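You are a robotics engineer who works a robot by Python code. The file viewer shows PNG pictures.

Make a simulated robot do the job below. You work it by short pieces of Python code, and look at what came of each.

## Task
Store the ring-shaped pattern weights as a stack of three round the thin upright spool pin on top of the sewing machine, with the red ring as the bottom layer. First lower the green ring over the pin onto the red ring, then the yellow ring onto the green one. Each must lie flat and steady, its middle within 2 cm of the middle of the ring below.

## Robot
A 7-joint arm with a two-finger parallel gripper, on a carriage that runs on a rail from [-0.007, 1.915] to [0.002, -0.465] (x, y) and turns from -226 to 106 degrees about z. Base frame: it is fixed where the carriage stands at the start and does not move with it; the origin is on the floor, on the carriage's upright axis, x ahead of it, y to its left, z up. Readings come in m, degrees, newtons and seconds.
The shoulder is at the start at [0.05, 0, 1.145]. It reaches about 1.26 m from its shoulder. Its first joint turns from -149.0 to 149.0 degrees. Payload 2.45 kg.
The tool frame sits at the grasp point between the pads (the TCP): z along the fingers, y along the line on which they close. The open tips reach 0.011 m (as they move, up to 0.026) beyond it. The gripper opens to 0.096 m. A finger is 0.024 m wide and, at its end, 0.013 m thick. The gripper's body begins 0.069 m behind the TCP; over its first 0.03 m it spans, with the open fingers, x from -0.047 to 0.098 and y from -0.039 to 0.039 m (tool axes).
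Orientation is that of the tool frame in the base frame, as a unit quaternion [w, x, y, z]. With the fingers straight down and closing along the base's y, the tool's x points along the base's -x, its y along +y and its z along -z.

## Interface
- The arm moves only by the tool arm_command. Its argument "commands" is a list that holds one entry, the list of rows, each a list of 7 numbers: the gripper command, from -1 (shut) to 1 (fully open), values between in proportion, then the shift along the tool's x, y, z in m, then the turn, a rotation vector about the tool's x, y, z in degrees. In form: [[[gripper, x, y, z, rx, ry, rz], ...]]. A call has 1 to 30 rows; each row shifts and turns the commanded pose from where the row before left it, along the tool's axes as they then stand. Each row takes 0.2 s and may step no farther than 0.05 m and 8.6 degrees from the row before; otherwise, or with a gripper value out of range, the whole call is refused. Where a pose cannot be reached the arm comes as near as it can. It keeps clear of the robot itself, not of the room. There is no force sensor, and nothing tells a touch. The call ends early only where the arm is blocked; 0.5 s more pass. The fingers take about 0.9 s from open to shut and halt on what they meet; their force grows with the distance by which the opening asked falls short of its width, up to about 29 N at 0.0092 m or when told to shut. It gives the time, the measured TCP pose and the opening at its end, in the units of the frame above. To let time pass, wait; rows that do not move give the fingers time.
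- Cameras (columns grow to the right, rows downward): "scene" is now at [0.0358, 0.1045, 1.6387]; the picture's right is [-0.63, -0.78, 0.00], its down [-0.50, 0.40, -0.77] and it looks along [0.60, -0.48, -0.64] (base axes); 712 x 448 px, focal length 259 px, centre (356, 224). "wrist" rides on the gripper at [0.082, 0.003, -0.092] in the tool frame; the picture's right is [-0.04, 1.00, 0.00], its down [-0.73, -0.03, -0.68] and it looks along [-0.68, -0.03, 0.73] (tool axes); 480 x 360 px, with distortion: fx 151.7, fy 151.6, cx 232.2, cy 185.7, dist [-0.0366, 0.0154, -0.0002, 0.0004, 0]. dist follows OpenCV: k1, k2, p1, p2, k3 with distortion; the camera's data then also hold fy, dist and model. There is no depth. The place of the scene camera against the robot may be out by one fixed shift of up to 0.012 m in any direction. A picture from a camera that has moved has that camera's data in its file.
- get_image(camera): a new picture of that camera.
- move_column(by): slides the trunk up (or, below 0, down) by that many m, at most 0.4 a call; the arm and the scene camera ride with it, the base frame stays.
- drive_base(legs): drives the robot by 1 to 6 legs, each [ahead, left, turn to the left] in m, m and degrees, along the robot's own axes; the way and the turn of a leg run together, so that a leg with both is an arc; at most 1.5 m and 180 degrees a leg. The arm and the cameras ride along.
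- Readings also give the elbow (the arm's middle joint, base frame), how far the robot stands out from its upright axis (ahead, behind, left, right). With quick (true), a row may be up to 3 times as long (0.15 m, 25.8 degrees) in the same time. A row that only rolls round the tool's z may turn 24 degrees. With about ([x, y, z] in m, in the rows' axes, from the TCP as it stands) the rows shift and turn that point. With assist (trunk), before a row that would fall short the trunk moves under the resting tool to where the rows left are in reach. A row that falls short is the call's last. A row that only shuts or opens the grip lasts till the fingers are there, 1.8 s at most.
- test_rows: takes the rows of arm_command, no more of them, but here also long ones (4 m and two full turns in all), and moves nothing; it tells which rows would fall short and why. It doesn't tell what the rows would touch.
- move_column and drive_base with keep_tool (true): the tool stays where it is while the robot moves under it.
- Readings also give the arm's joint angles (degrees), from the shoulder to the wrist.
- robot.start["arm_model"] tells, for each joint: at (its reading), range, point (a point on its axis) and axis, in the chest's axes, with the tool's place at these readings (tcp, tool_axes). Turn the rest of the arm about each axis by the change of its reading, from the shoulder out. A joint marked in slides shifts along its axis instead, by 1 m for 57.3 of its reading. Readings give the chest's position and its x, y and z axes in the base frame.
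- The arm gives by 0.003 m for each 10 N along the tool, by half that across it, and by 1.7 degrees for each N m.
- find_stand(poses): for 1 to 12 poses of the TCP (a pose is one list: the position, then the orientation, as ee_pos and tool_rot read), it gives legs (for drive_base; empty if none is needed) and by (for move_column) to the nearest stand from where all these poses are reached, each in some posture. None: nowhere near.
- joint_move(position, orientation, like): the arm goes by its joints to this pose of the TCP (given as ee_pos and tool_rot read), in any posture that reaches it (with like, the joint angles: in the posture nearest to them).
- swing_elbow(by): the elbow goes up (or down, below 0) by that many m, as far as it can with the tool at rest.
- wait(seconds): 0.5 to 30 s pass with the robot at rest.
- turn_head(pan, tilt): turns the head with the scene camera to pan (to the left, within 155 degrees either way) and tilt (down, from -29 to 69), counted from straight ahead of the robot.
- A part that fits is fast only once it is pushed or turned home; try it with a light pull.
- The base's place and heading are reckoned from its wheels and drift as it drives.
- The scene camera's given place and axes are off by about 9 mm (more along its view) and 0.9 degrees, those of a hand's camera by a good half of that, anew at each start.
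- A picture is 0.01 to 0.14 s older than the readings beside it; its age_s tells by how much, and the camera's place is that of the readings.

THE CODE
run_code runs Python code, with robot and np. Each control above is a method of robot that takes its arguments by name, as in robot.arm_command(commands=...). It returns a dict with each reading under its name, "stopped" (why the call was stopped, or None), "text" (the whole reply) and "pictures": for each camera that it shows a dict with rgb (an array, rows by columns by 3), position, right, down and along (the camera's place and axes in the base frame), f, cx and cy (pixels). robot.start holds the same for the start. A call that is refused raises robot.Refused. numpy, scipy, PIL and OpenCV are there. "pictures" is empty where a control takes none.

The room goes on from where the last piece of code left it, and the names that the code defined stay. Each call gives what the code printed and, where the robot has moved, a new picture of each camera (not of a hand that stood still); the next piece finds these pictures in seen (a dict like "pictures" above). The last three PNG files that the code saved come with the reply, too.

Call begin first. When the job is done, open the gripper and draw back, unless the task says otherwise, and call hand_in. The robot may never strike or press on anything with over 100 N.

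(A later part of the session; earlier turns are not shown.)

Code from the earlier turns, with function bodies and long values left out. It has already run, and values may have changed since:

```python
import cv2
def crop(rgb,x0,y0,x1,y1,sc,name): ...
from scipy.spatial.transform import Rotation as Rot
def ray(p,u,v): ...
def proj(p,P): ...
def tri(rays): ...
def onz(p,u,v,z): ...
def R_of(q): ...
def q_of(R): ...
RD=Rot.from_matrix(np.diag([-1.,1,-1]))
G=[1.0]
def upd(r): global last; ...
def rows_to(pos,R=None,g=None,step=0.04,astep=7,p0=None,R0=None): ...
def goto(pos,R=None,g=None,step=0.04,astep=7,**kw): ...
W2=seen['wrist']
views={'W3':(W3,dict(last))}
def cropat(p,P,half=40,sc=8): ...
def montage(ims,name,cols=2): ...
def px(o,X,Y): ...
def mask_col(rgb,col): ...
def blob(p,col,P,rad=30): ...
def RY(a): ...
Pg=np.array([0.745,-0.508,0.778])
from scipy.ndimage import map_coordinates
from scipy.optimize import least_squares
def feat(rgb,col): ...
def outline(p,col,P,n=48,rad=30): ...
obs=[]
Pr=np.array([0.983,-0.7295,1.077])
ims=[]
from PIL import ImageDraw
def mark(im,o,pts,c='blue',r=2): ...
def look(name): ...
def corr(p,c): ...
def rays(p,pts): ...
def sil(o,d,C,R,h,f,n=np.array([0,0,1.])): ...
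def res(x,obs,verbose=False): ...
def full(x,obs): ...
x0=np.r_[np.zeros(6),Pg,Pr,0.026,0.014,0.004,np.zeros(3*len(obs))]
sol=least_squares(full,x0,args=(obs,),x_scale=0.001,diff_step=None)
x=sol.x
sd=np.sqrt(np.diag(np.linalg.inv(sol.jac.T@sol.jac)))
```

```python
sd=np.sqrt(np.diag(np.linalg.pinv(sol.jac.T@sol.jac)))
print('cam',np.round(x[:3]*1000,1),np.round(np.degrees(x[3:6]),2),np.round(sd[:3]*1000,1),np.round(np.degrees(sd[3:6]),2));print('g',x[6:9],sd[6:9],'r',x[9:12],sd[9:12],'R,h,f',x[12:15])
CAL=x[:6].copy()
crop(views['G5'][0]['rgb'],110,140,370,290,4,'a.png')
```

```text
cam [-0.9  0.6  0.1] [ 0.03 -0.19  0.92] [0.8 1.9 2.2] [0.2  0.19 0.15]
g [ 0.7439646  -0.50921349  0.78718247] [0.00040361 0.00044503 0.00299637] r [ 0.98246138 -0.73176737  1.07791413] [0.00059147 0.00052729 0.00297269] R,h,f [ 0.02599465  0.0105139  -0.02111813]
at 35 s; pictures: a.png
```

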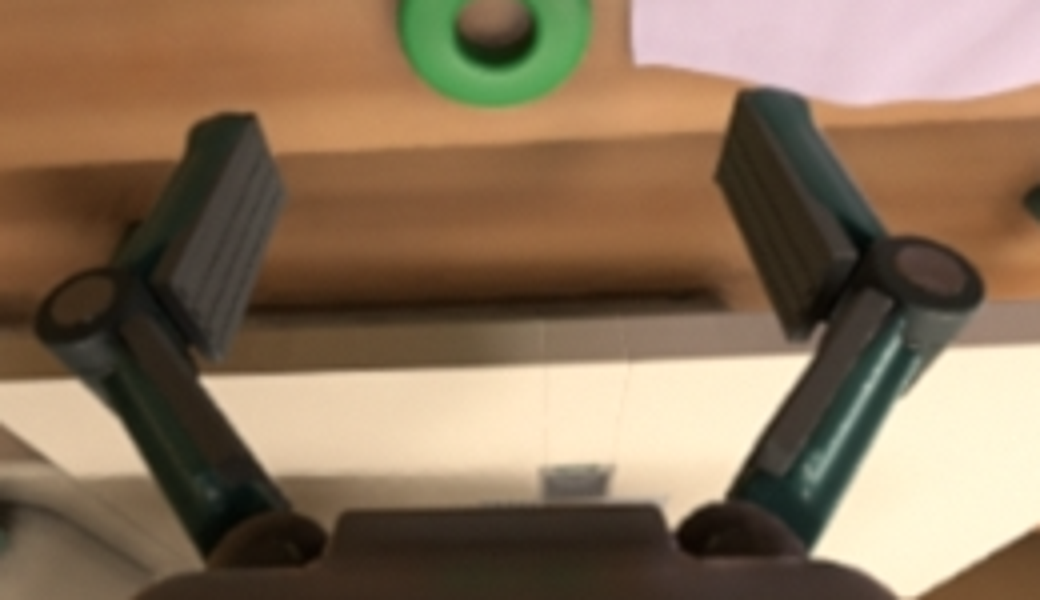

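```python
def full(x,obs):
    e=res(x,obs); e=np.sign(e)*np.sqrt(np.log1p(e*e))
    return np.concatenate([e,x[:3]/0.003,x[3:6]/np.radians(0.4),x[15:]/0.0005,[(x[14]-0.0035)/0.0002]])
sol=least_squares(full,x0,args=(obs,),x_scale=0.001); x=sol.x
print('cam',np.round(x[:3]*1000,1),np.round(np.degrees(x[3:6]),2));print('g',x[6:9],'r',x[9:12],'R,h,f',x[12:15])
CAL=x[:6].copy()
def toolcam(names):
    P=[];M=[]
    for k in names:
        p,l=views[k]; Rt=R_of(l['tool_rot'])
        P.append(Rt.inv().apply(p['position']-np.array(l['ee_pos']))); M.append(Rt.inv().as_matrix()@np.stack([p['right'],p['down'],p['along']],1))
    M=Rot.from_matrix(np.array(M)).mean().as_matrix(); q=dict(views[names[0]][0]); q['position']=np.mean(P,0); q['right'],q['down'],q['along']=M.T
    return q
TC=toolcam(list(views)); print(TC['position'],TC['right'],TC['along'])
for cal in [np.zeros(6),CAL]:
    q=corr(TC,cal)
    for (X,Y),yy in [((255,115),-1),((286,187),-1),((155,287),-1),((218,360),-1),((738,92),1),((716,177),1),((855,258),1),((790,340),1)]:
        o,d=ray(q,*px((110,140,4),X,Y)); print(np.round(o+d*(yy*0.0479-o[1])/d[1],4))
    print()
```

```text
cam [-0.7  0.3 -0.2] [-0.07 -0.24  0.94]
g [ 0.74396846 -0.50921061  0.78724018] r [ 0.9825396  -0.7318113   1.07782909] R,h,f [0.02625384 0.01408594 0.00354742]
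[ 0.08195293  0.00241068 -0.0918357 ] [-3.99275463e-02  9.99202575e-01 -6.98745767e-05] [-0.67859261 -0.02706483  0.73401605]
[ 0.0118 -0.0479  0.0068]
[-0.0099 -0.0479  0.0087]
[ 0.0155 -0.0479 -0.0392]
[-0.0079 -0.0479 -0.0368]
[0.0135 0.0479 0.0067]
[-0.008   0.0479  0.0059]
[ 0.0193  0.0479 -0.0404]
[-0.0053  0.0479 -0.0369]

[ 0.0136 -0.0479  0.0049]
[-0.0071 -0.0479  0.0062]
[ 0.0177 -0.0479 -0.0406]
[-0.0046 -0.0479 -0.0385]
[0.0112 0.0479 0.0079]
[-0.0115  0.0479  0.0077]
[ 0.0168  0.0479 -0.0398]
[-0.0093  0.0479 -0.0359]
at 35 s; pictures: none, as the robot has not moved
```

```python
q=corr(views['G5'][0],CAL)
print('cloth',onz(q,268,156,0.781),onz(q,300,29,0.781),onz(q,275,100,0.781))
# extension-table front left corner
print(tri([ray(corr(views['G5'][0],CAL),453,224),ray(corr(views['G1'][0],CAL),365,178),ray(corr(W2,CAL),329,136)]))
def grip(g,n=4):
    G[0]=g; return upd(robot.arm_command(commands=[[[g,0,0,0,0,0,0]]*n]))
goto([0.735,-0.509,0.86],RY(-55))
grip(2*0.054/0.096-1); p=look('F54')
crop(p['rgb'],160,100,320,250,6,'a.png')
grip(2*0.068/0.096-1); p=look('F68')
crop(p['rgb'],160,100,320,250,6,'b.png')
```

```text
cloth [ 0.7640642  -0.46678692  0.781     ] [ 0.65351511 -0.45331248  0.781     ] [ 0.70114796 -0.46600866  0.781     ]
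(array([ 0.81056405, -0.28470432,  0.85626852]), [0.0006, 0.0012, 0.0007])
t 36.7 pos [0.7343, -0.5102, 0.859] rot [0.001, 0.462, 0.887, 0.005] w 0.0958 J [4.7, 84.2, 6.5, 6.5, 0.5, -84.0, 50.2] stopped None
t 38.1 pos [0.7345, -0.5101, 0.8589] rot [0.0, 0.461, 0.887, 0.005] w 0.0543 J [4.7, 84.2, 6.5, 6.5, 0.5, -83.9, 50.2] stopped None
t 39.5 pos [0.7346, -0.5101, 0.8589] rot [0.0, 0.461, 0.887, 0.005] w 0.0682 J [4.7, 84.2, 6.5, 6.5, 0.5, -83.9, 50.2] stopped None
at 40 s; pictures: scene, wrist, a.png, b.png
```

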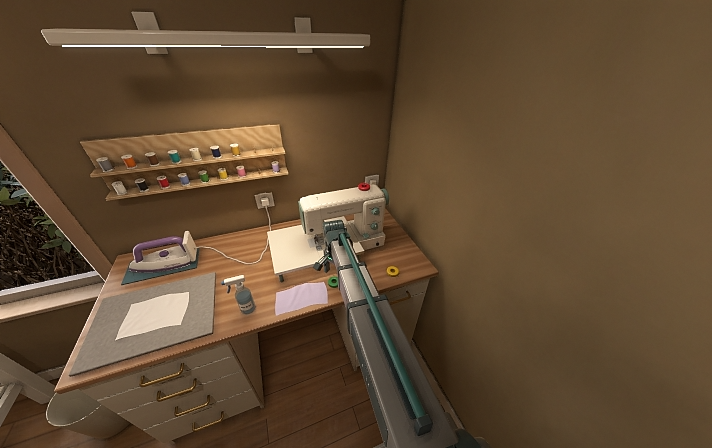

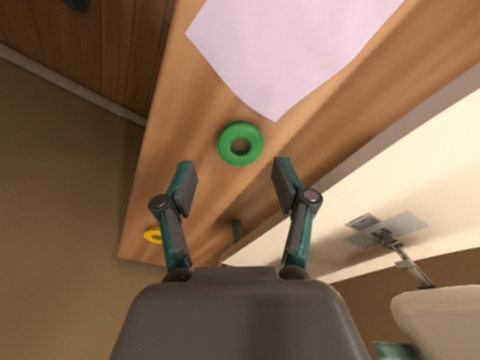

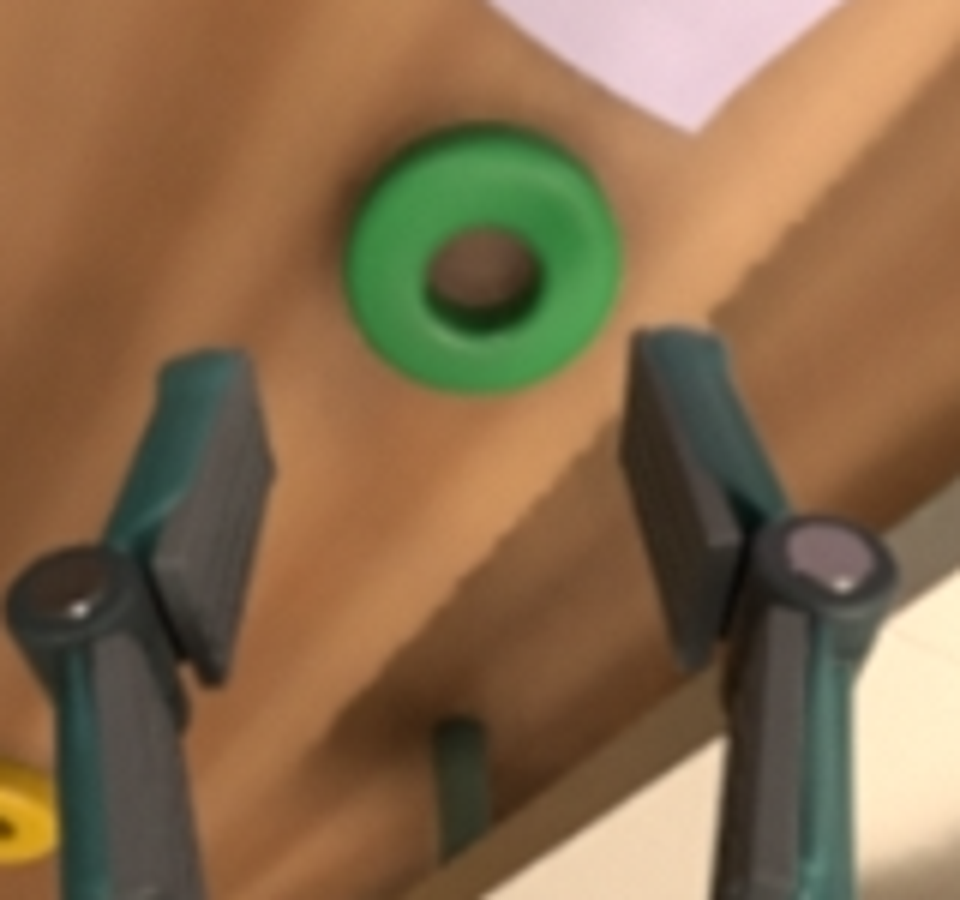

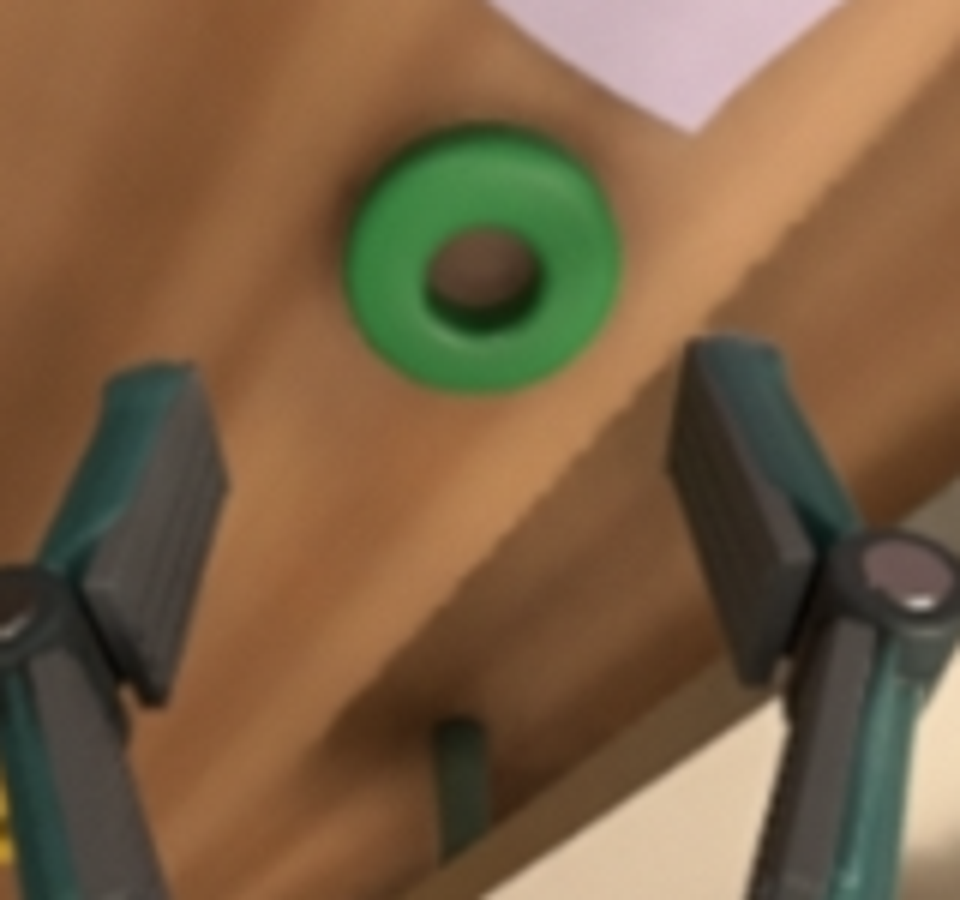

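```python
q=corr(TC,CAL)
for w,L in [(0.0543,[((246,348),-1),((276,468),-1),((637,329),1),((618,455),1)]),(0.0682,[((193,362),-1),((231,487),-1),((689,340),1),((667,468),1)])]:
    for (X,Y),yy in L:
        o,d=ray(q,*px((160,100,6),X,Y)); print(w,np.round(o+d*(yy*w/2-o[1])/d[1],4))
RR,HH,FF=x[12:15]
def fitring(lst,col,C0,cal=None):
    cal=CAL if cal is None else cal
    D=[]
    for k in lst:
        p=views[k][0]; pts=outline(p,col,C0); D.append(rays(corr(p,cal),pts))
    f=lambda C:np.concatenate([sil(o,d,C,RR,HH,FF) for o,d in D])
    so=least_squares(f,np.array(C0,float),loss='cauchy',f_scale=0.4,x_scale=0.001)
    return so.x,np.median(np.abs(so.fun))
print(fitring(['F54'],'g',[0.744,-0.509,0.787]),fitring(['F68'],'g',[0.744,-0.509,0.787]))
print(views['F68'][1]['text'])
```

```text
0.0543 [ 0.0158 -0.0272  0.015 ]
0.0543 [-0.007  -0.0272  0.0166]
0.0543 [0.0129 0.0272 0.0193]
0.0543 [-0.013   0.0271  0.0232]
0.0682 [ 0.0155 -0.0341  0.0126]
0.0682 [-0.0083 -0.0341  0.0141]
0.0682 [0.0121 0.0341 0.0171]
0.0682 [-0.0122  0.0341  0.0184]
(array([ 0.74338845, -0.50884919,  0.78914172]), np.float64(0.09345120541396842)) (array([ 0.74335589, -0.50885754,  0.78908892]), np.float64(0.09761193372651777))
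taken
at 40 s; pictures: none, as the robot has not moved
```

```python
def settle(pos,R,tol=0.0008,n=3):
    for i in range(n):
        r=upd(robot.wait(seconds=0.5))
        e=np.array(pos)-np.array(r['ee_pos']); a=np.degrees((R_of(r['tool_rot']).inv()*R).magnitude())
        if np.linalg.norm(e)<tol and a<0.6: break
        goto(pos,R)
Rg=RY(-45)
grip(2*0.065/0.096-1,2)
goto([0.7437,-0.509,0.825],Rg,step=0.015)
settle([0.7437,-0.509,0.825],Rg,n=2)
p=look('G6'); print(fitring(['G6'],'g',[0.744,-0.509,0.787]))
crop(p['rgb'],160,100,320,250,6,'a.png')
```

```text
t 40.1 pos [0.7346, -0.5101, 0.8589] rot [0.0, 0.461, 0.887, 0.005] w 0.0652 J [4.7, 84.2, 6.5, 6.5, 0.5, -83.9, 50.2] stopped None
t 41.3 pos [0.7449, -0.5082, 0.824] rot [0.0, 0.385, 0.923, 0.001] w 0.0652 J [4.4, 81.4, 7.0, 7.0, 0.0, -81.4, 40.8] stopped None
t 41.8 pos [0.7447, -0.5083, 0.8244] rot [0.0, 0.385, 0.923, 0.001] w 0.0652 J [4.4, 81.5, 7.0, 7.0, 0.0, -81.4, 40.8] stopped None
t 42.4 pos [0.7433, -0.5096, 0.8249] rot [0.0, 0.381, 0.924, -0.004] w 0.0652 J [4.4, 81.5, 6.9, 6.9, -0.4, -81.6, 40.4] stopped None
t 42.9 pos [0.7431, -0.5117, 0.8266] rot [0.001, 0.38, 0.925, -0.004] w 0.0652 J [4.4, 81.6, 6.9, 6.9, -0.5, -81.7, 40.4] stopped None
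t 43.5 pos [0.7422, -0.5084, 0.8255] rot [0.001, 0.384, 0.923, 0.0] w 0.0652 J [4.3, 81.5, 6.9, 6.9, -0.1, -81.5, 40.9] stopped None
(array([ 0.74315081, -0.50893447,  0.78831521]), np.float64(0.06699269289082041))
at 44 s; pictures: scene, wrist, a.png
```

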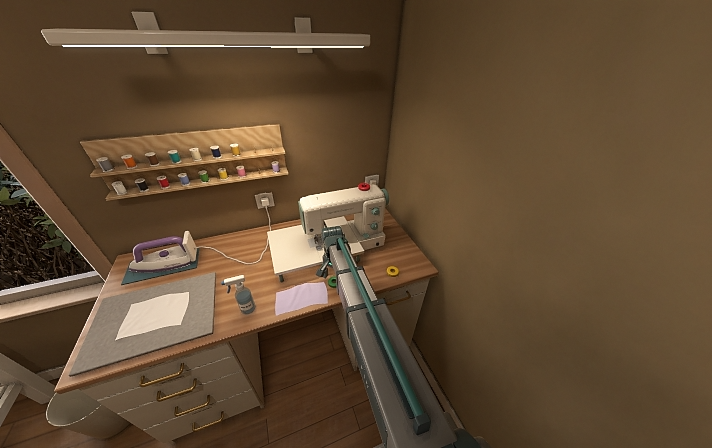

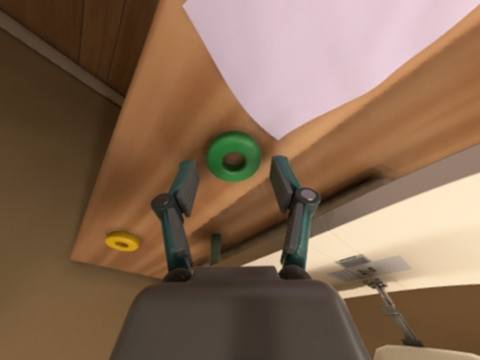

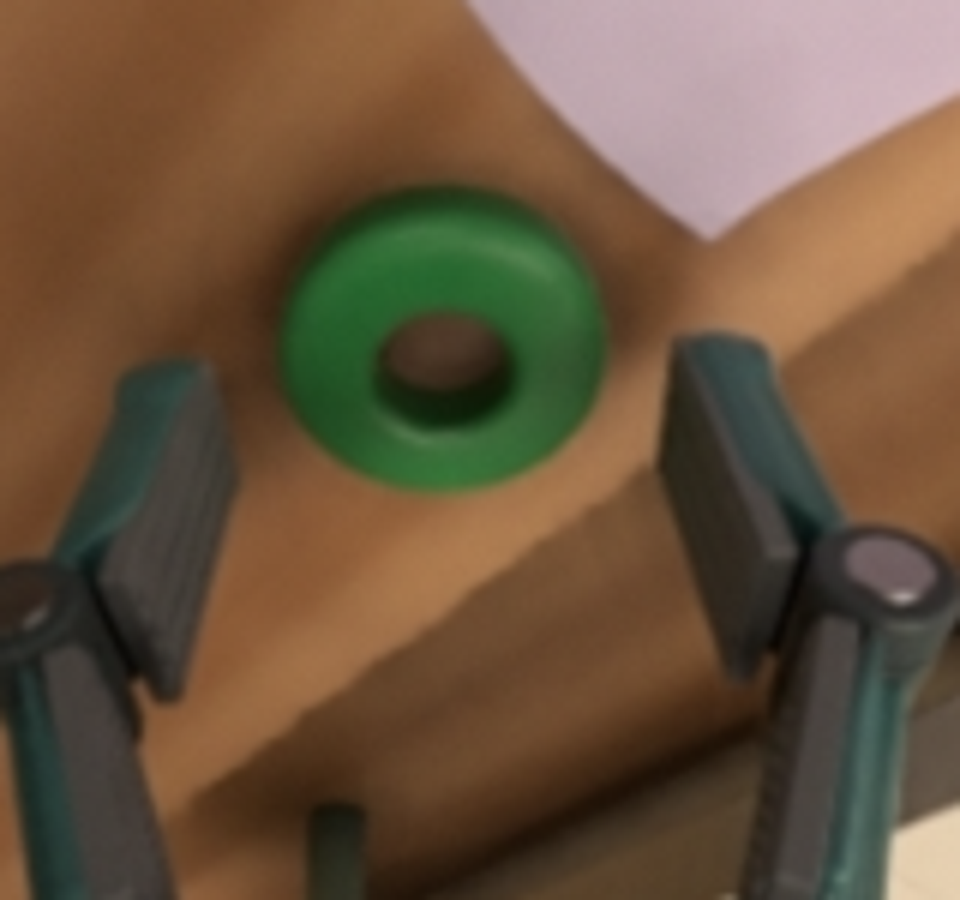

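```python
upd(robot.wait(seconds=0.5))
goto([0.7435,-0.509,0.8045],Rg,step=0.005)
upd(robot.wait(seconds=0.5))
p=look('G7'); print(fitring(['G7'],'g',[0.744,-0.509,0.787]))
crop(p['rgb'],160,100,320,250,6,'a.png')
```

```text
t 44.0 pos [0.7422, -0.5082, 0.8255] rot [0.0, 0.384, 0.923, 0.0] w 0.0652 J [4.3, 81.5, 6.9, 6.9, 0.0, -81.5, 40.9] stopped None
t 45.5 pos [0.7438, -0.5076, 0.8022] rot [0.0, 0.384, 0.923, 0.0] w 0.0652 J [4.3, 79.7, 7.0, 7.0, 0.0, -79.6, 40.9] stopped None
t 46.0 pos [0.7438, -0.5076, 0.8021] rot [0.0, 0.384, 0.923, 0.0] w 0.0652 J [4.3, 79.7, 7.0, 7.0, 0.0, -79.6, 40.9] stopped None
(array([ 0.74405843, -0.50936451,  0.78944823]), np.float64(0.09672261202973677))
at 46 s; pictures: scene, wrist, a.png
```

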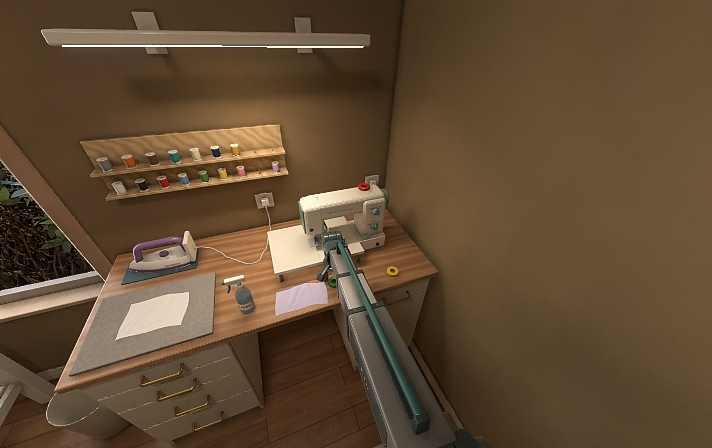

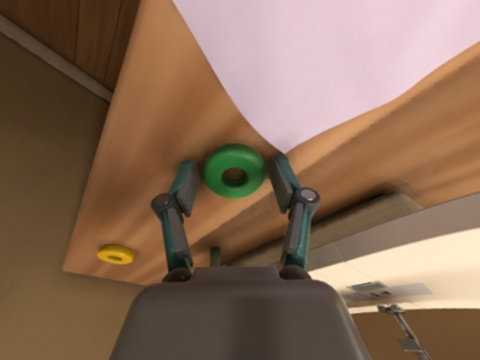

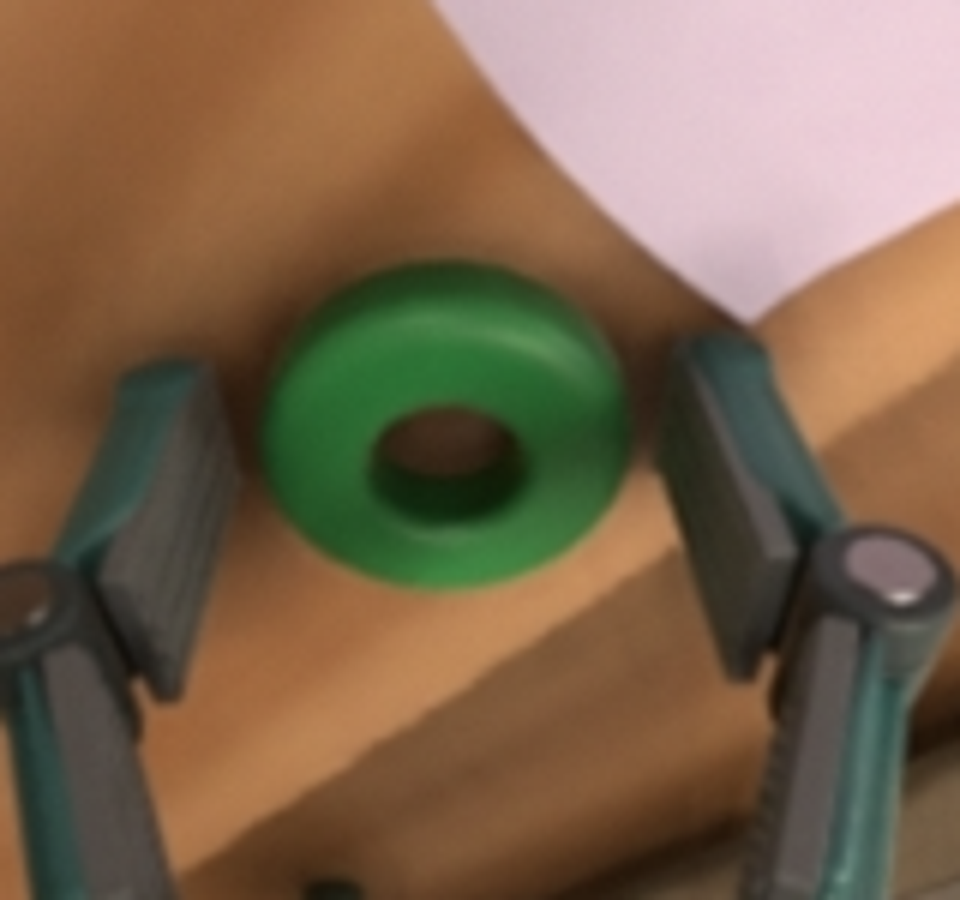

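```python
upd(robot.arm_command(commands=[[[G[0],0,0,-0.002,0,0,0]]]))
grip(2*0.056/0.096-1,1)
grip(-1,2)
p=look('G8'); 
def intool(k,C):
    l=views[k][1]; return R_of(l['tool_rot']).inv().apply(np.array(C)-np.array(l['ee_pos']))
C,e=fitring(['G8'],'g',[0.744,-0.509,0.788]); print(C,e,intool('G8',C))
crop(p['rgb'],160,100,320,250,6,'a.png')
upd(robot.arm_command(commands=[[[-1,0,0,-0.008,0,0,0]]*3]))
p=look('G9'); C,e=fitring(['G9'],'g',[0.744,-0.509,0.812]); print(C,e,intool('G9',C))
crop(p['rgb'],160,100,320,250,6,'b.png')
```

```text
t 46.7 pos [0.7436, -0.5072, 0.8047] rot [0.0, 0.384, 0.923, 0.0] w 0.0652 J [4.3, 79.9, 7.0, 7.0, 0.0, -79.8, 40.9] stopped None
t 47.3 pos [0.7437, -0.5072, 0.8049] rot [-0.003, 0.381, 0.924, 0.001] w 0.0563 J [4.3, 79.9, 7.1, 7.1, 0.1, -80.3, 40.4] stopped None
t 48.3 pos [0.7436, -0.5072, 0.8051] rot [-0.003, 0.381, 0.924, 0.001] w 0.052 J [4.4, 79.9, 7.0, 7.0, 0.1, -80.3, 40.5] stopped None
Traceback (most recent call last):
  File "code19", line 8, in <module>
    C,e=fitring(['G8'],'g',[0.744,-0.509,0.788]); print(C,e,intool('G8',C))
                                                            ~~~~~~^^^^^^^^
  File "code19", line 7, in intool
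    l=views[k][1]; return R_of(l['tool_rot']).inv().apply(np.array(C)-np.array(l['ee_pos']))
                               ~^^^^^^^^^^^^
KeyError: 'tool_rot'
at 48 s; pictures: scene, wrist
```

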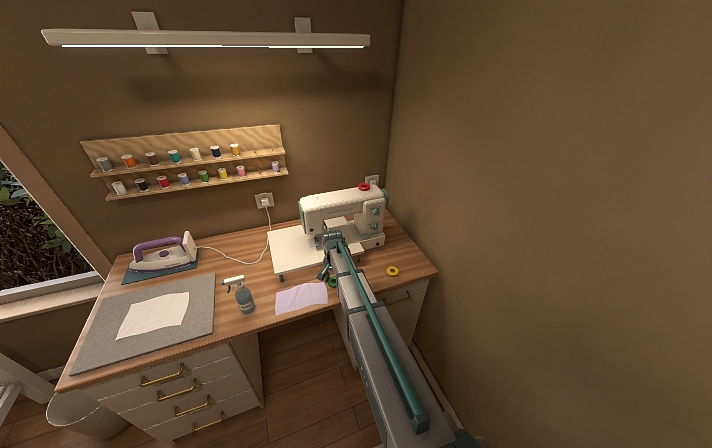

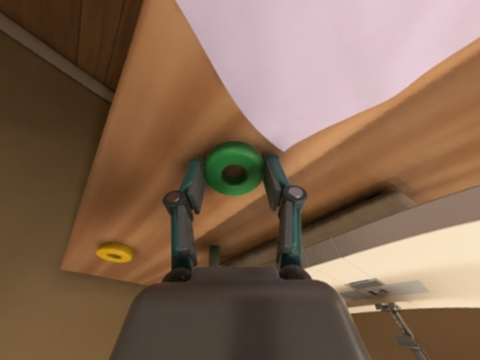

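```python
def held(k,col,C0=(0,0,0.016)):
    q=dict(TC); q['rgb']=views[k][0]['rgb']; views['_t']=(q,None)
    return fitring(['_t'],col,C0)
print(held('G8','g'))
crop(views['G8'][0]['rgb'],160,100,320,250,6,'a.png')
upd(robot.arm_command(commands=[[[-1,0,0,-0.008,0,0,0]]*3]))
p=look('G9'); print(held('G9','g'))
crop(p['rgb'],160,100,320,250,6,'b.png')
```

```text
(array([-0.00038681, -0.00056177,  0.01624201]), np.float64(0.2199490304184505))
t 49.4 pos [0.7443, -0.5087, 0.8265] rot [-0.004, 0.381, 0.924, 0.0] w 0.052 J [4.4, 81.7, 7.0, 7.0, 0.1, -82.1, 40.4] stopped None
(array([ 0.00013327, -0.00053554,  0.01576084]), np.float64(0.19844964964166306))
at 49 s; pictures: scene, wrist, a.png, b.png
```

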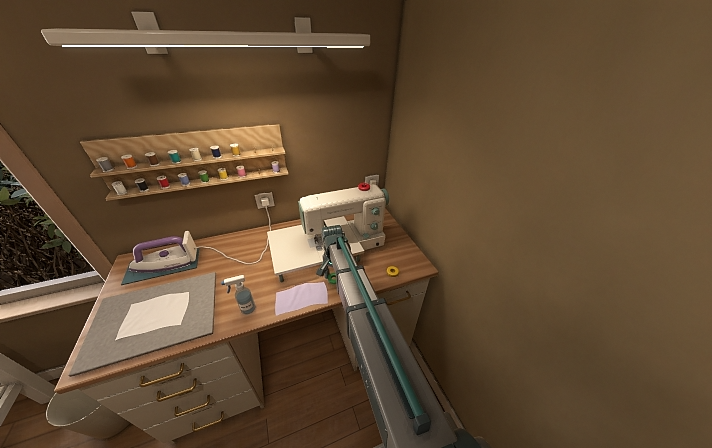

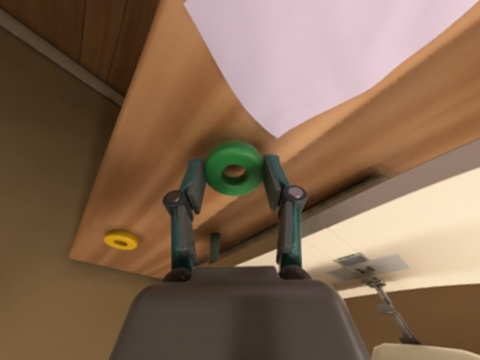

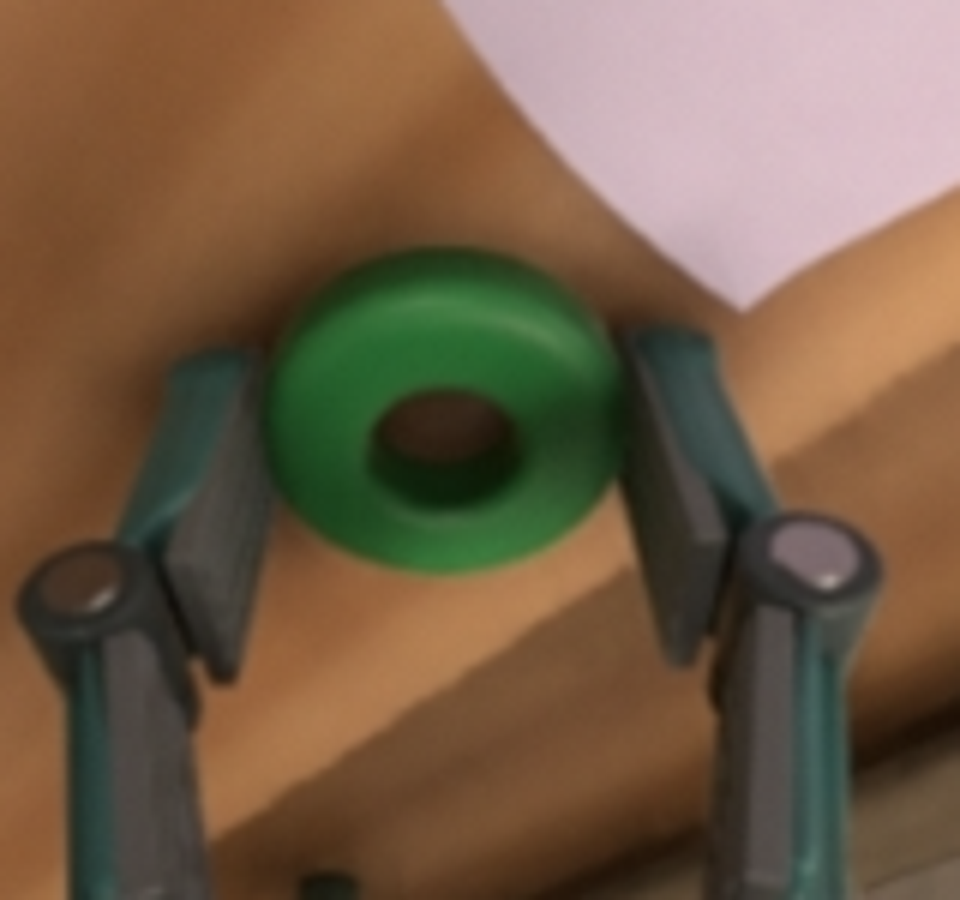

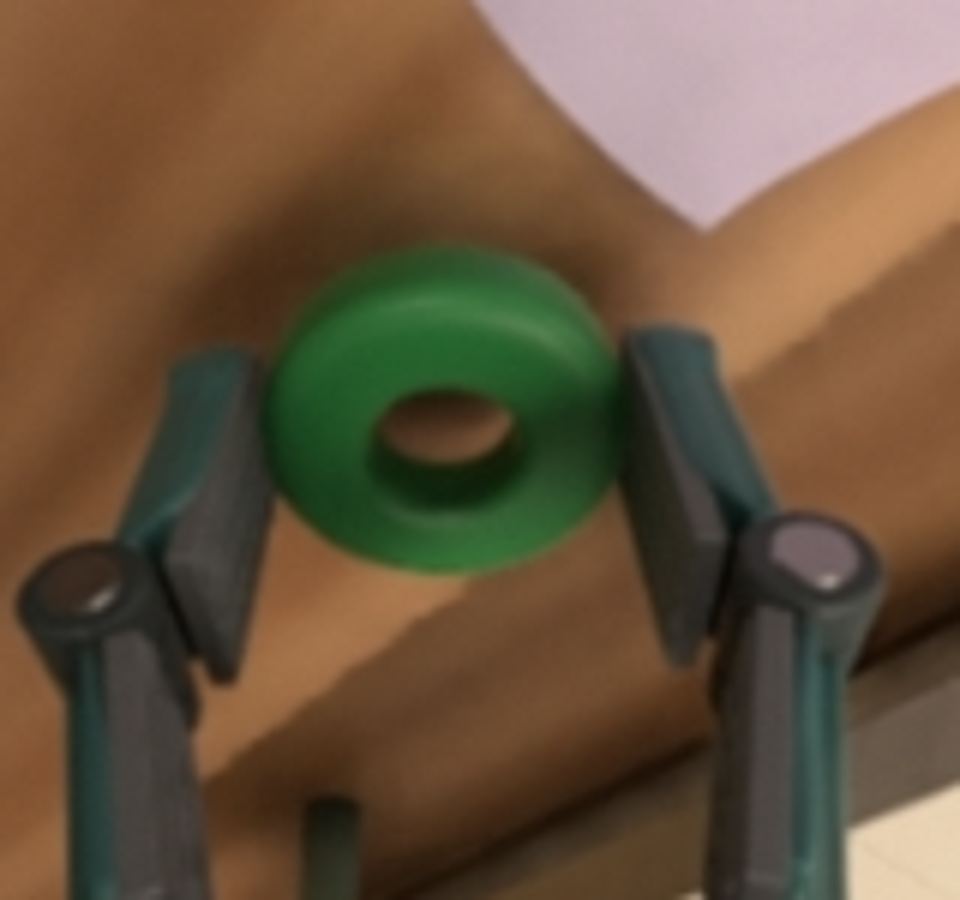

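```python
goto([0.735,-0.515,0.92],Rg,step=0.025)
goto([0.76,-0.60,1.17],RD,step=0.03)
goto([0.9825,-0.7318,1.165],RD,step=0.03)
upd(robot.wait(seconds=0.5))
p=look('P1'); print(held('P1','g')); print(fitring(['P1'],'r',[0.9825,-0.7318,1.078]))
crop(p['rgb'],160,80,320,230,6,'a.png')
```

```text
t 50.8 pos [0.733, -0.5141, 0.9229] rot [0.002, 0.385, 0.923, 0.0] w 0.052 J [5.0, 89.6, 6.4, 6.4, 0.0, -89.4, 40.3] stopped None
t 53.1 pos [0.7609, -0.6007, 1.1699] rot [0.0, 0.001, 1.0, 0.002] w 0.0001 J [11.6, 108.4, 8.7, 8.7, 0.3, -108.5, -11.4] stopped None
t 55.4 pos [0.9819, -0.7317, 1.1646] rot [-0.001, -0.002, 1.0, 0.0] w 0.0001 J [16.5, 103.7, 15.4, 15.4, 0.0, -103.8, -16.7] stopped None
t 55.9 pos [0.9819, -0.7317, 1.1646] rot [0.0, -0.002, 1.0, 0.0] w 0.0001 J [16.5, 103.7, 15.4, 15.4, 0.0, -103.7, -16.7] stopped None
Traceback (most recent call last):
  File "code20", line 4, in held
    return fitring(['_t'],col,C0)
  File "code16", line 11, in fitring
    p=views[k][0]; pts=outline(p,col,C0); D.append(rays(corr(p,cal),pts))
                       ~~~~~~~^^^^^^^^^^
  File "code11", line 10, in outline
    e=blob(p,col,P,rad); F=feat(p['rgb'],col)
  File "code9", line 12, in blob
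    c=max(cs,key=cv2.contourArea); return cv2.fitEllipse(c)
ValueError: max() iterable argument is empty
at 56 s; pictures: scene, wrist
```

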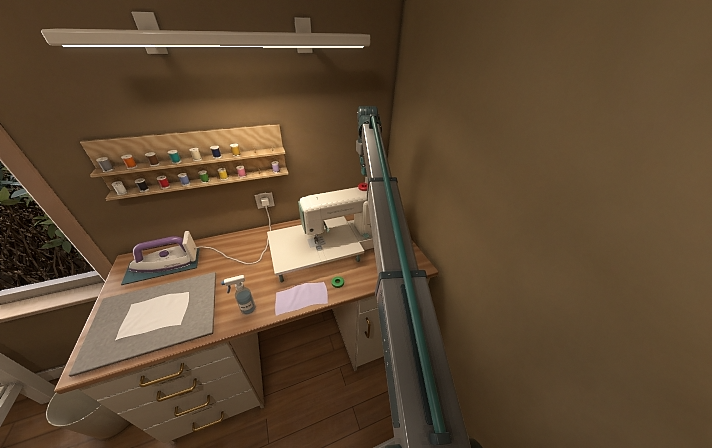

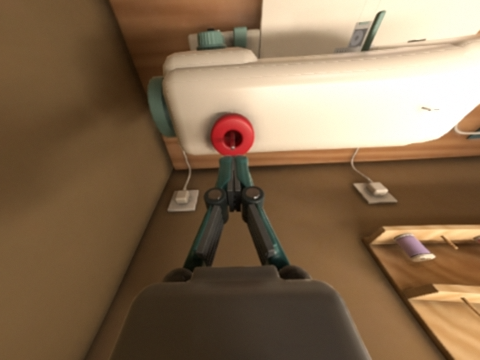

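```python
print(fitring(['P1'],'r',[0.9825,-0.7318,1.078]))
crop(views['P1'][0]['rgb'],180,100,290,220,8,'a.png')
goto([0.76,-0.60,1.16],RD,step=0.04)
goto([0.72,-0.53,0.92],RD,g=2*0.066/0.096-1,step=0.04)
upd(robot.wait(seconds=0.5))
p=look('H1'); print(fitring(['H1'],'g',[0.744,-0.53,0.788]))
```

```text
(array([ 0.98306122, -0.73122565,  1.07750833]), np.float64(0.1428971958772911))
t 57.8 pos [0.7604, -0.6015, 1.1592] rot [0.001, -0.002, 1.0, -0.001] w 0.0001 J [11.5, 107.8, 8.5, 8.5, -0.1, -107.7, -11.7] stopped None
t 59.7 pos [0.7218, -0.5254, 0.9218] rot [0.0, 0.001, 1.0, -0.002] w 0.0657 J [5.9, 89.5, 6.1, 6.1, -0.1, -89.4, -5.7] stopped None
t 60.2 pos [0.7218, -0.5252, 0.9218] rot [0.0, 0.001, 1.0, -0.002] w 0.0657 J [5.9, 89.5, 6.1, 6.1, -0.1, -89.4, -5.7] stopped None
(array([ 0.73898234, -0.52318409,  0.78737576]), np.float64(0.17046737015413554))
at 60 s; pictures: scene, wrist, a.png
```

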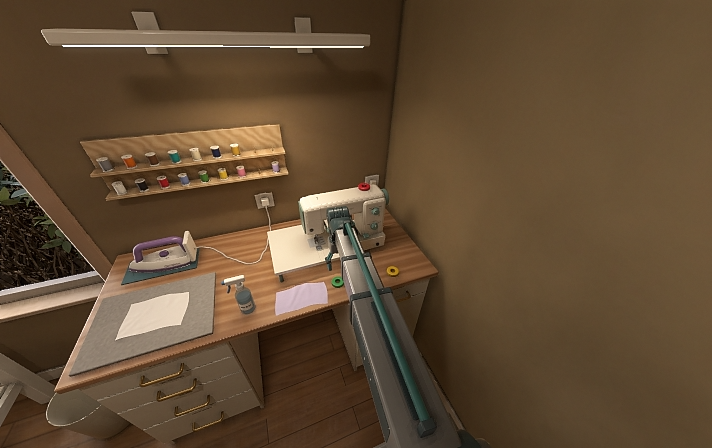

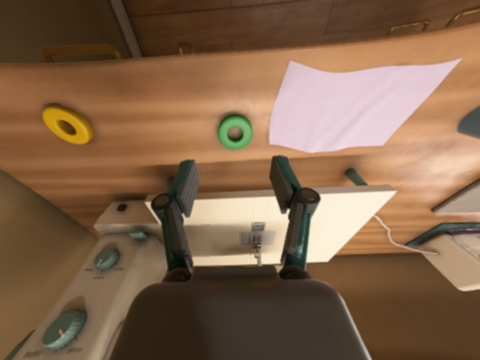

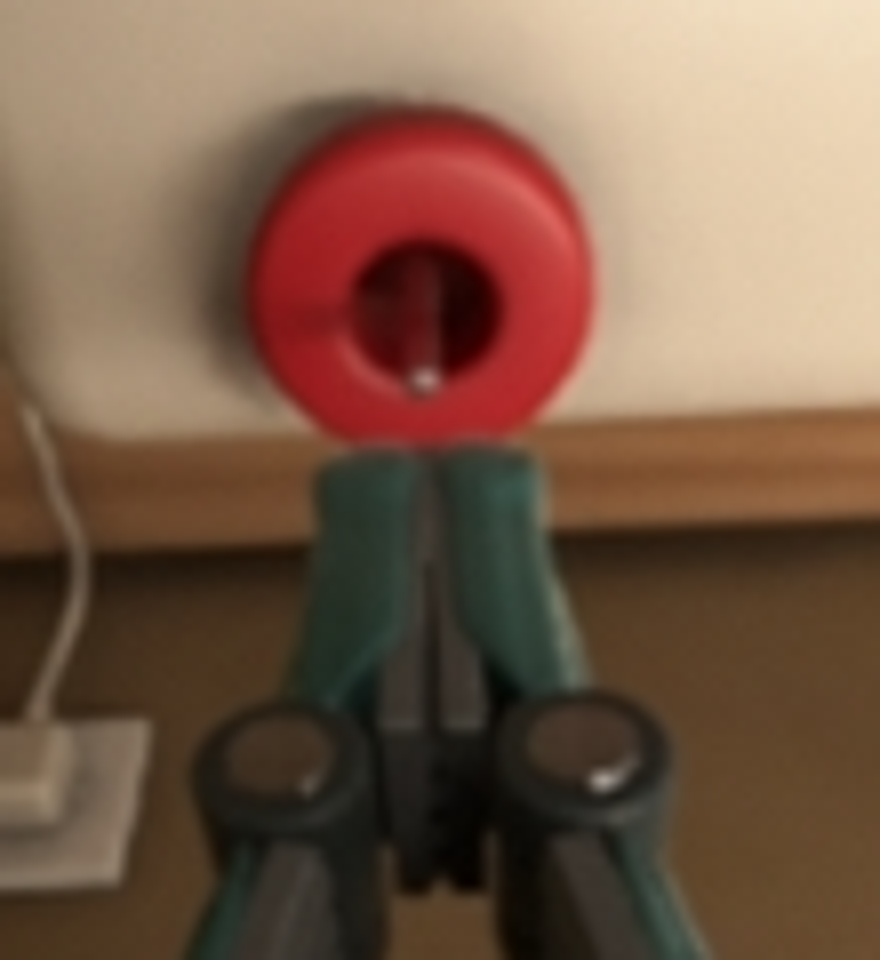

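```python
q=corr(TC,CAL); o,d=ray(q,*px((180,100,8),430,447)); print('closed tip',o+d*(0.012-o[0])/d[0])
goto([0.739,-0.5232,0.83],RD,step=0.02)
upd(robot.wait(seconds=0.5))
look('H2'); Ch,e=held('H2','g',(0,0,0.042)); print(Ch,e)
upd(robot.arm_command(commands=[[[G[0],Ch[0],Ch[1],0,0,0,0]]+[[G[0],0,0,(Ch[2]-0.018)/5,0,0,0]]*5]))
look('H3'); print(held('H3','g'))
for i in range(5):
    upd(robot.arm_command(commands=[[[G[0],0,0,0.001,0,0,0]]]))
    p=look('H4'); Ch,e=held('H4','g'); print(Ch,e)
    if Ch[2]<0.0125: break
crop(p['rgb'],160,100,320,250,6,'a.png')
```

```text
closed tip [ 0.012      -0.00027634  0.02173369]
t 61.6 pos [0.7384, -0.5251, 0.8296] rot [0.0, 0.001, 1.0, -0.002] w 0.0657 J [5.8, 81.9, 6.8, 6.8, -0.1, -81.9, -5.6] stopped None
t 62.1 pos [0.7386, -0.5252, 0.8296] rot [0.0, 0.001, 1.0, -0.002] w 0.0657 J [5.8, 81.9, 6.8, 6.8, -0.1, -81.8, -5.6] stopped None
[0.000974   0.00230183 0.04047852] 0.0965225343050019
t 63.8 pos [0.7376, -0.5245, 0.806] rot [0.0, 0.001, 1.0, -0.002] w 0.0657 J [5.7, 79.9, 6.9, 6.9, -0.1, -79.9, -5.5] stopped None
(array([-0.00046077,  0.00039214,  0.0165873 ]), np.float64(0.11236051879388351))
t 64.4 pos [0.7361, -0.5239, 0.8046] rot [0.0, 0.001, 1.0, -0.002] w 0.0657 J [5.7, 79.8, 6.9, 6.9, -0.1, -79.8, -5.5] stopped None
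[-0.0007264   0.00030385  0.01550955] 0.11555182139503967
t 64.9 pos [0.7361, -0.5244, 0.8032] rot [0.0, 0.001, 1.0, -0.002] w 0.0657 J [5.7, 79.7, 6.9, 6.9, -0.1, -79.7, -5.5] stopped None
[-0.00074896  0.00033031  0.01449567] 0.12532699232729938
t 65.5 pos [0.7365, -0.5229, 0.8016] rot [0.0, 0.001, 1.0, -0.002] w 0.0657 J [5.6, 79.6, 6.9, 6.9, -0.1, -79.6, -5.4] stopped None
[-0.00042448 -0.00040475  0.01323511] 0.09801587925045736
t 66.0 pos [0.737, -0.5242, 0.8013] rot [0.0, 0.001, 1.0, -0.002] w 0.0657 J [5.7, 79.6, 6.9, 6.9, -0.1, -79.5, -5.5] stopped None
[-0.00064593  0.00028594  0.01230093] 0.12393490241417493
at 66 s; pictures: scene, wrist, a.png
```

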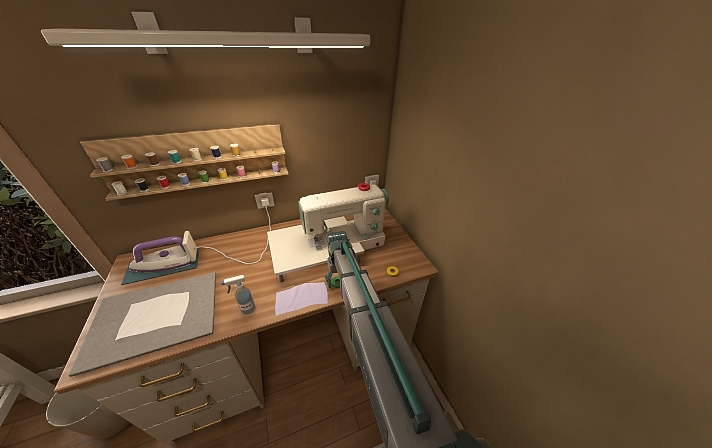

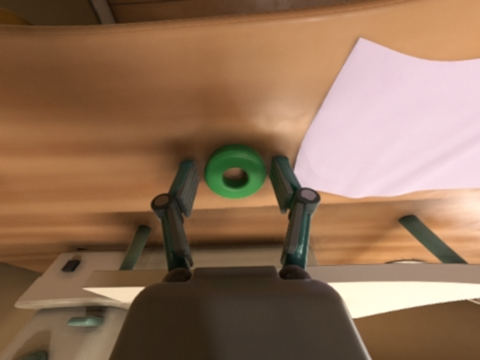

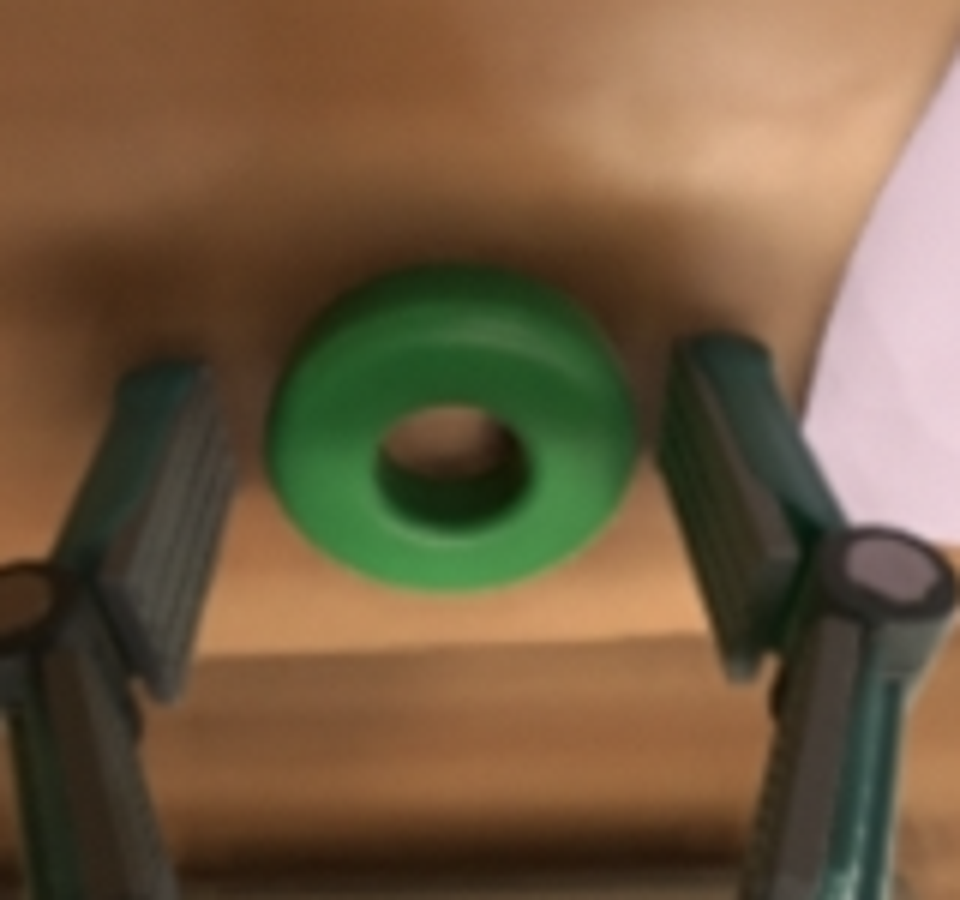

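```python
grip(2*0.058/0.096-1,2)
look('H5'); prev,e=held('H5','g'); print(prev,e)
for i in range(4):
    upd(robot.arm_command(commands=[[[G[0],0,0,0.001,0,0,0]]]))
    p=look('H5'); Ch,e=held('H5','g'); print(Ch,e)
    if prev[2]-Ch[2]<0.0004: break
    prev=Ch
crop(p['rgb'],160,100,320,250,6,'a.png')
```

```text
t 66.7 pos [0.7376, -0.5235, 0.8035] rot [0.001, 0.001, 1.0, 0.001] w 0.0579 J [5.8, 79.7, 6.9, 6.9, 0.1, -79.5, -5.7] stopped None
[-0.00080686  0.00034285  0.01392552] 0.1725918613660532
t 67.4 pos [0.7376, -0.5233, 0.8034] rot [0.0, 0.001, 1.0, 0.0] w 0.0584 J [5.7, 79.6, 6.9, 6.9, 0.0, -79.7, -5.6] stopped None
[-0.00080379  0.00023185  0.01377061] 0.12322670857450983
at 67 s; pictures: scene, wrist, a.png
```

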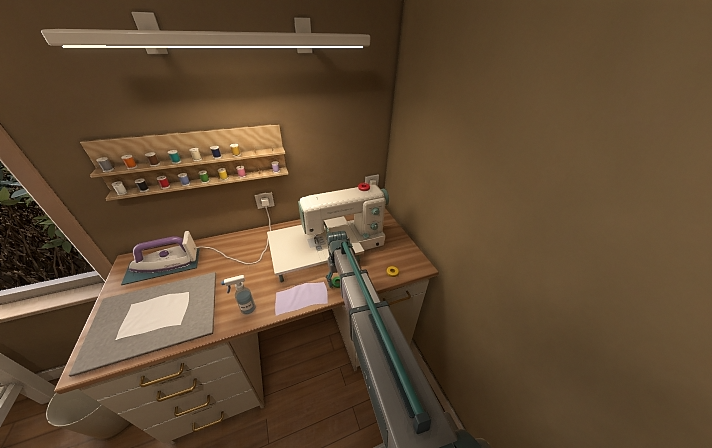

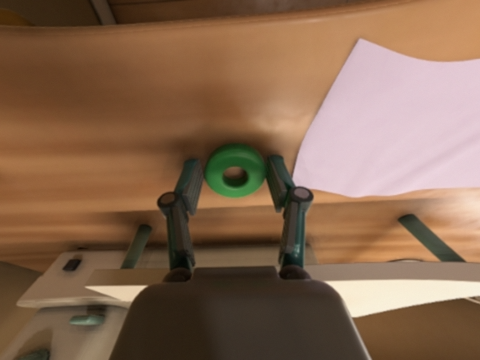

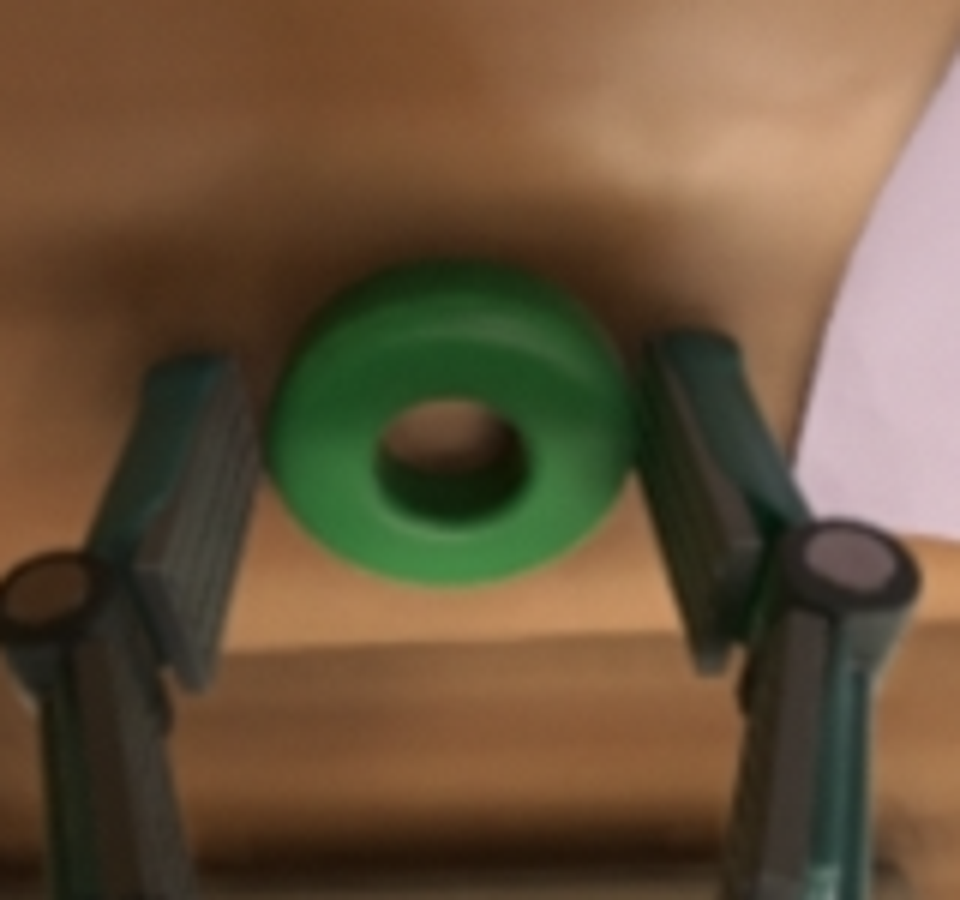

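```python
upd(robot.arm_command(commands=[[[G[0],0,0,-0.0025,0,0,0]]]))
look('H6'); print(held('H6','g'))
grip(2*0.050/0.096-1,2)
look('H6'); print(held('H6','g'))
grip(-1,2)
p=look('H6'); print(held('H6','g'))
crop(p['rgb'],160,100,320,250,6,'a.png')
upd(robot.arm_command(commands=[[[-1,0,0,-0.002,0,0,0]]*4]))
look('H7'); print(held('H7','g'))
upd(robot.wait(seconds=4))
p=look('H7'); print(held('H7','g'))
crop(p['rgb'],160,100,320,250,6,'b.png')
```

```text
t 68.1 pos [0.737, -0.5233, 0.8031] rot [-0.002, 0.002, 1.0, 0.0] w 0.0573 J [5.6, 79.7, 6.9, 6.9, 0.0, -79.9, -5.4] stopped None
(array([-0.0005253 , -0.00101448,  0.01392959]), np.float64(0.2449209036505846))
t 69.1 pos [0.7376, -0.5233, 0.8036] rot [0.0, 0.002, 1.0, 0.001] w 0.0544 J [5.7, 79.7, 6.9, 6.9, 0.1, -79.7, -5.5] stopped None
(array([-0.00045197, -0.00063872,  0.01473316]), np.float64(0.17768261544105446))
t 69.9 pos [0.7377, -0.5229, 0.8036] rot [0.0, 0.002, 1.0, 0.001] w 0.054 J [5.6, 79.7, 6.9, 6.9, 0.1, -79.7, -5.4] stopped None
(array([-0.00056516, -0.00056406,  0.01487445]), np.float64(0.17716662557130677))
t 71.1 pos [0.7371, -0.5236, 0.8115] rot [0.0, 0.002, 1.0, 0.002] w 0.054 J [5.7, 80.3, 6.8, 6.8, 0.2, -80.3, -5.5] stopped None
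(array([-0.00041312, -0.00057515,  0.01477979]), np.float64(0.2129040674846412))
t 75.1 pos [0.737, -0.5237, 0.8117] rot [0.0, 0.002, 1.0, 0.001] w 0.054 J [5.7, 80.4, 6.8, 6.8, 0.2, -80.4, -5.5] stopped None
(array([-0.00057082, -0.00064117,  0.01493836]), np.float64(0.23712025746158458))
at 75 s; pictures: scene, wrist, a.png, b.png
```

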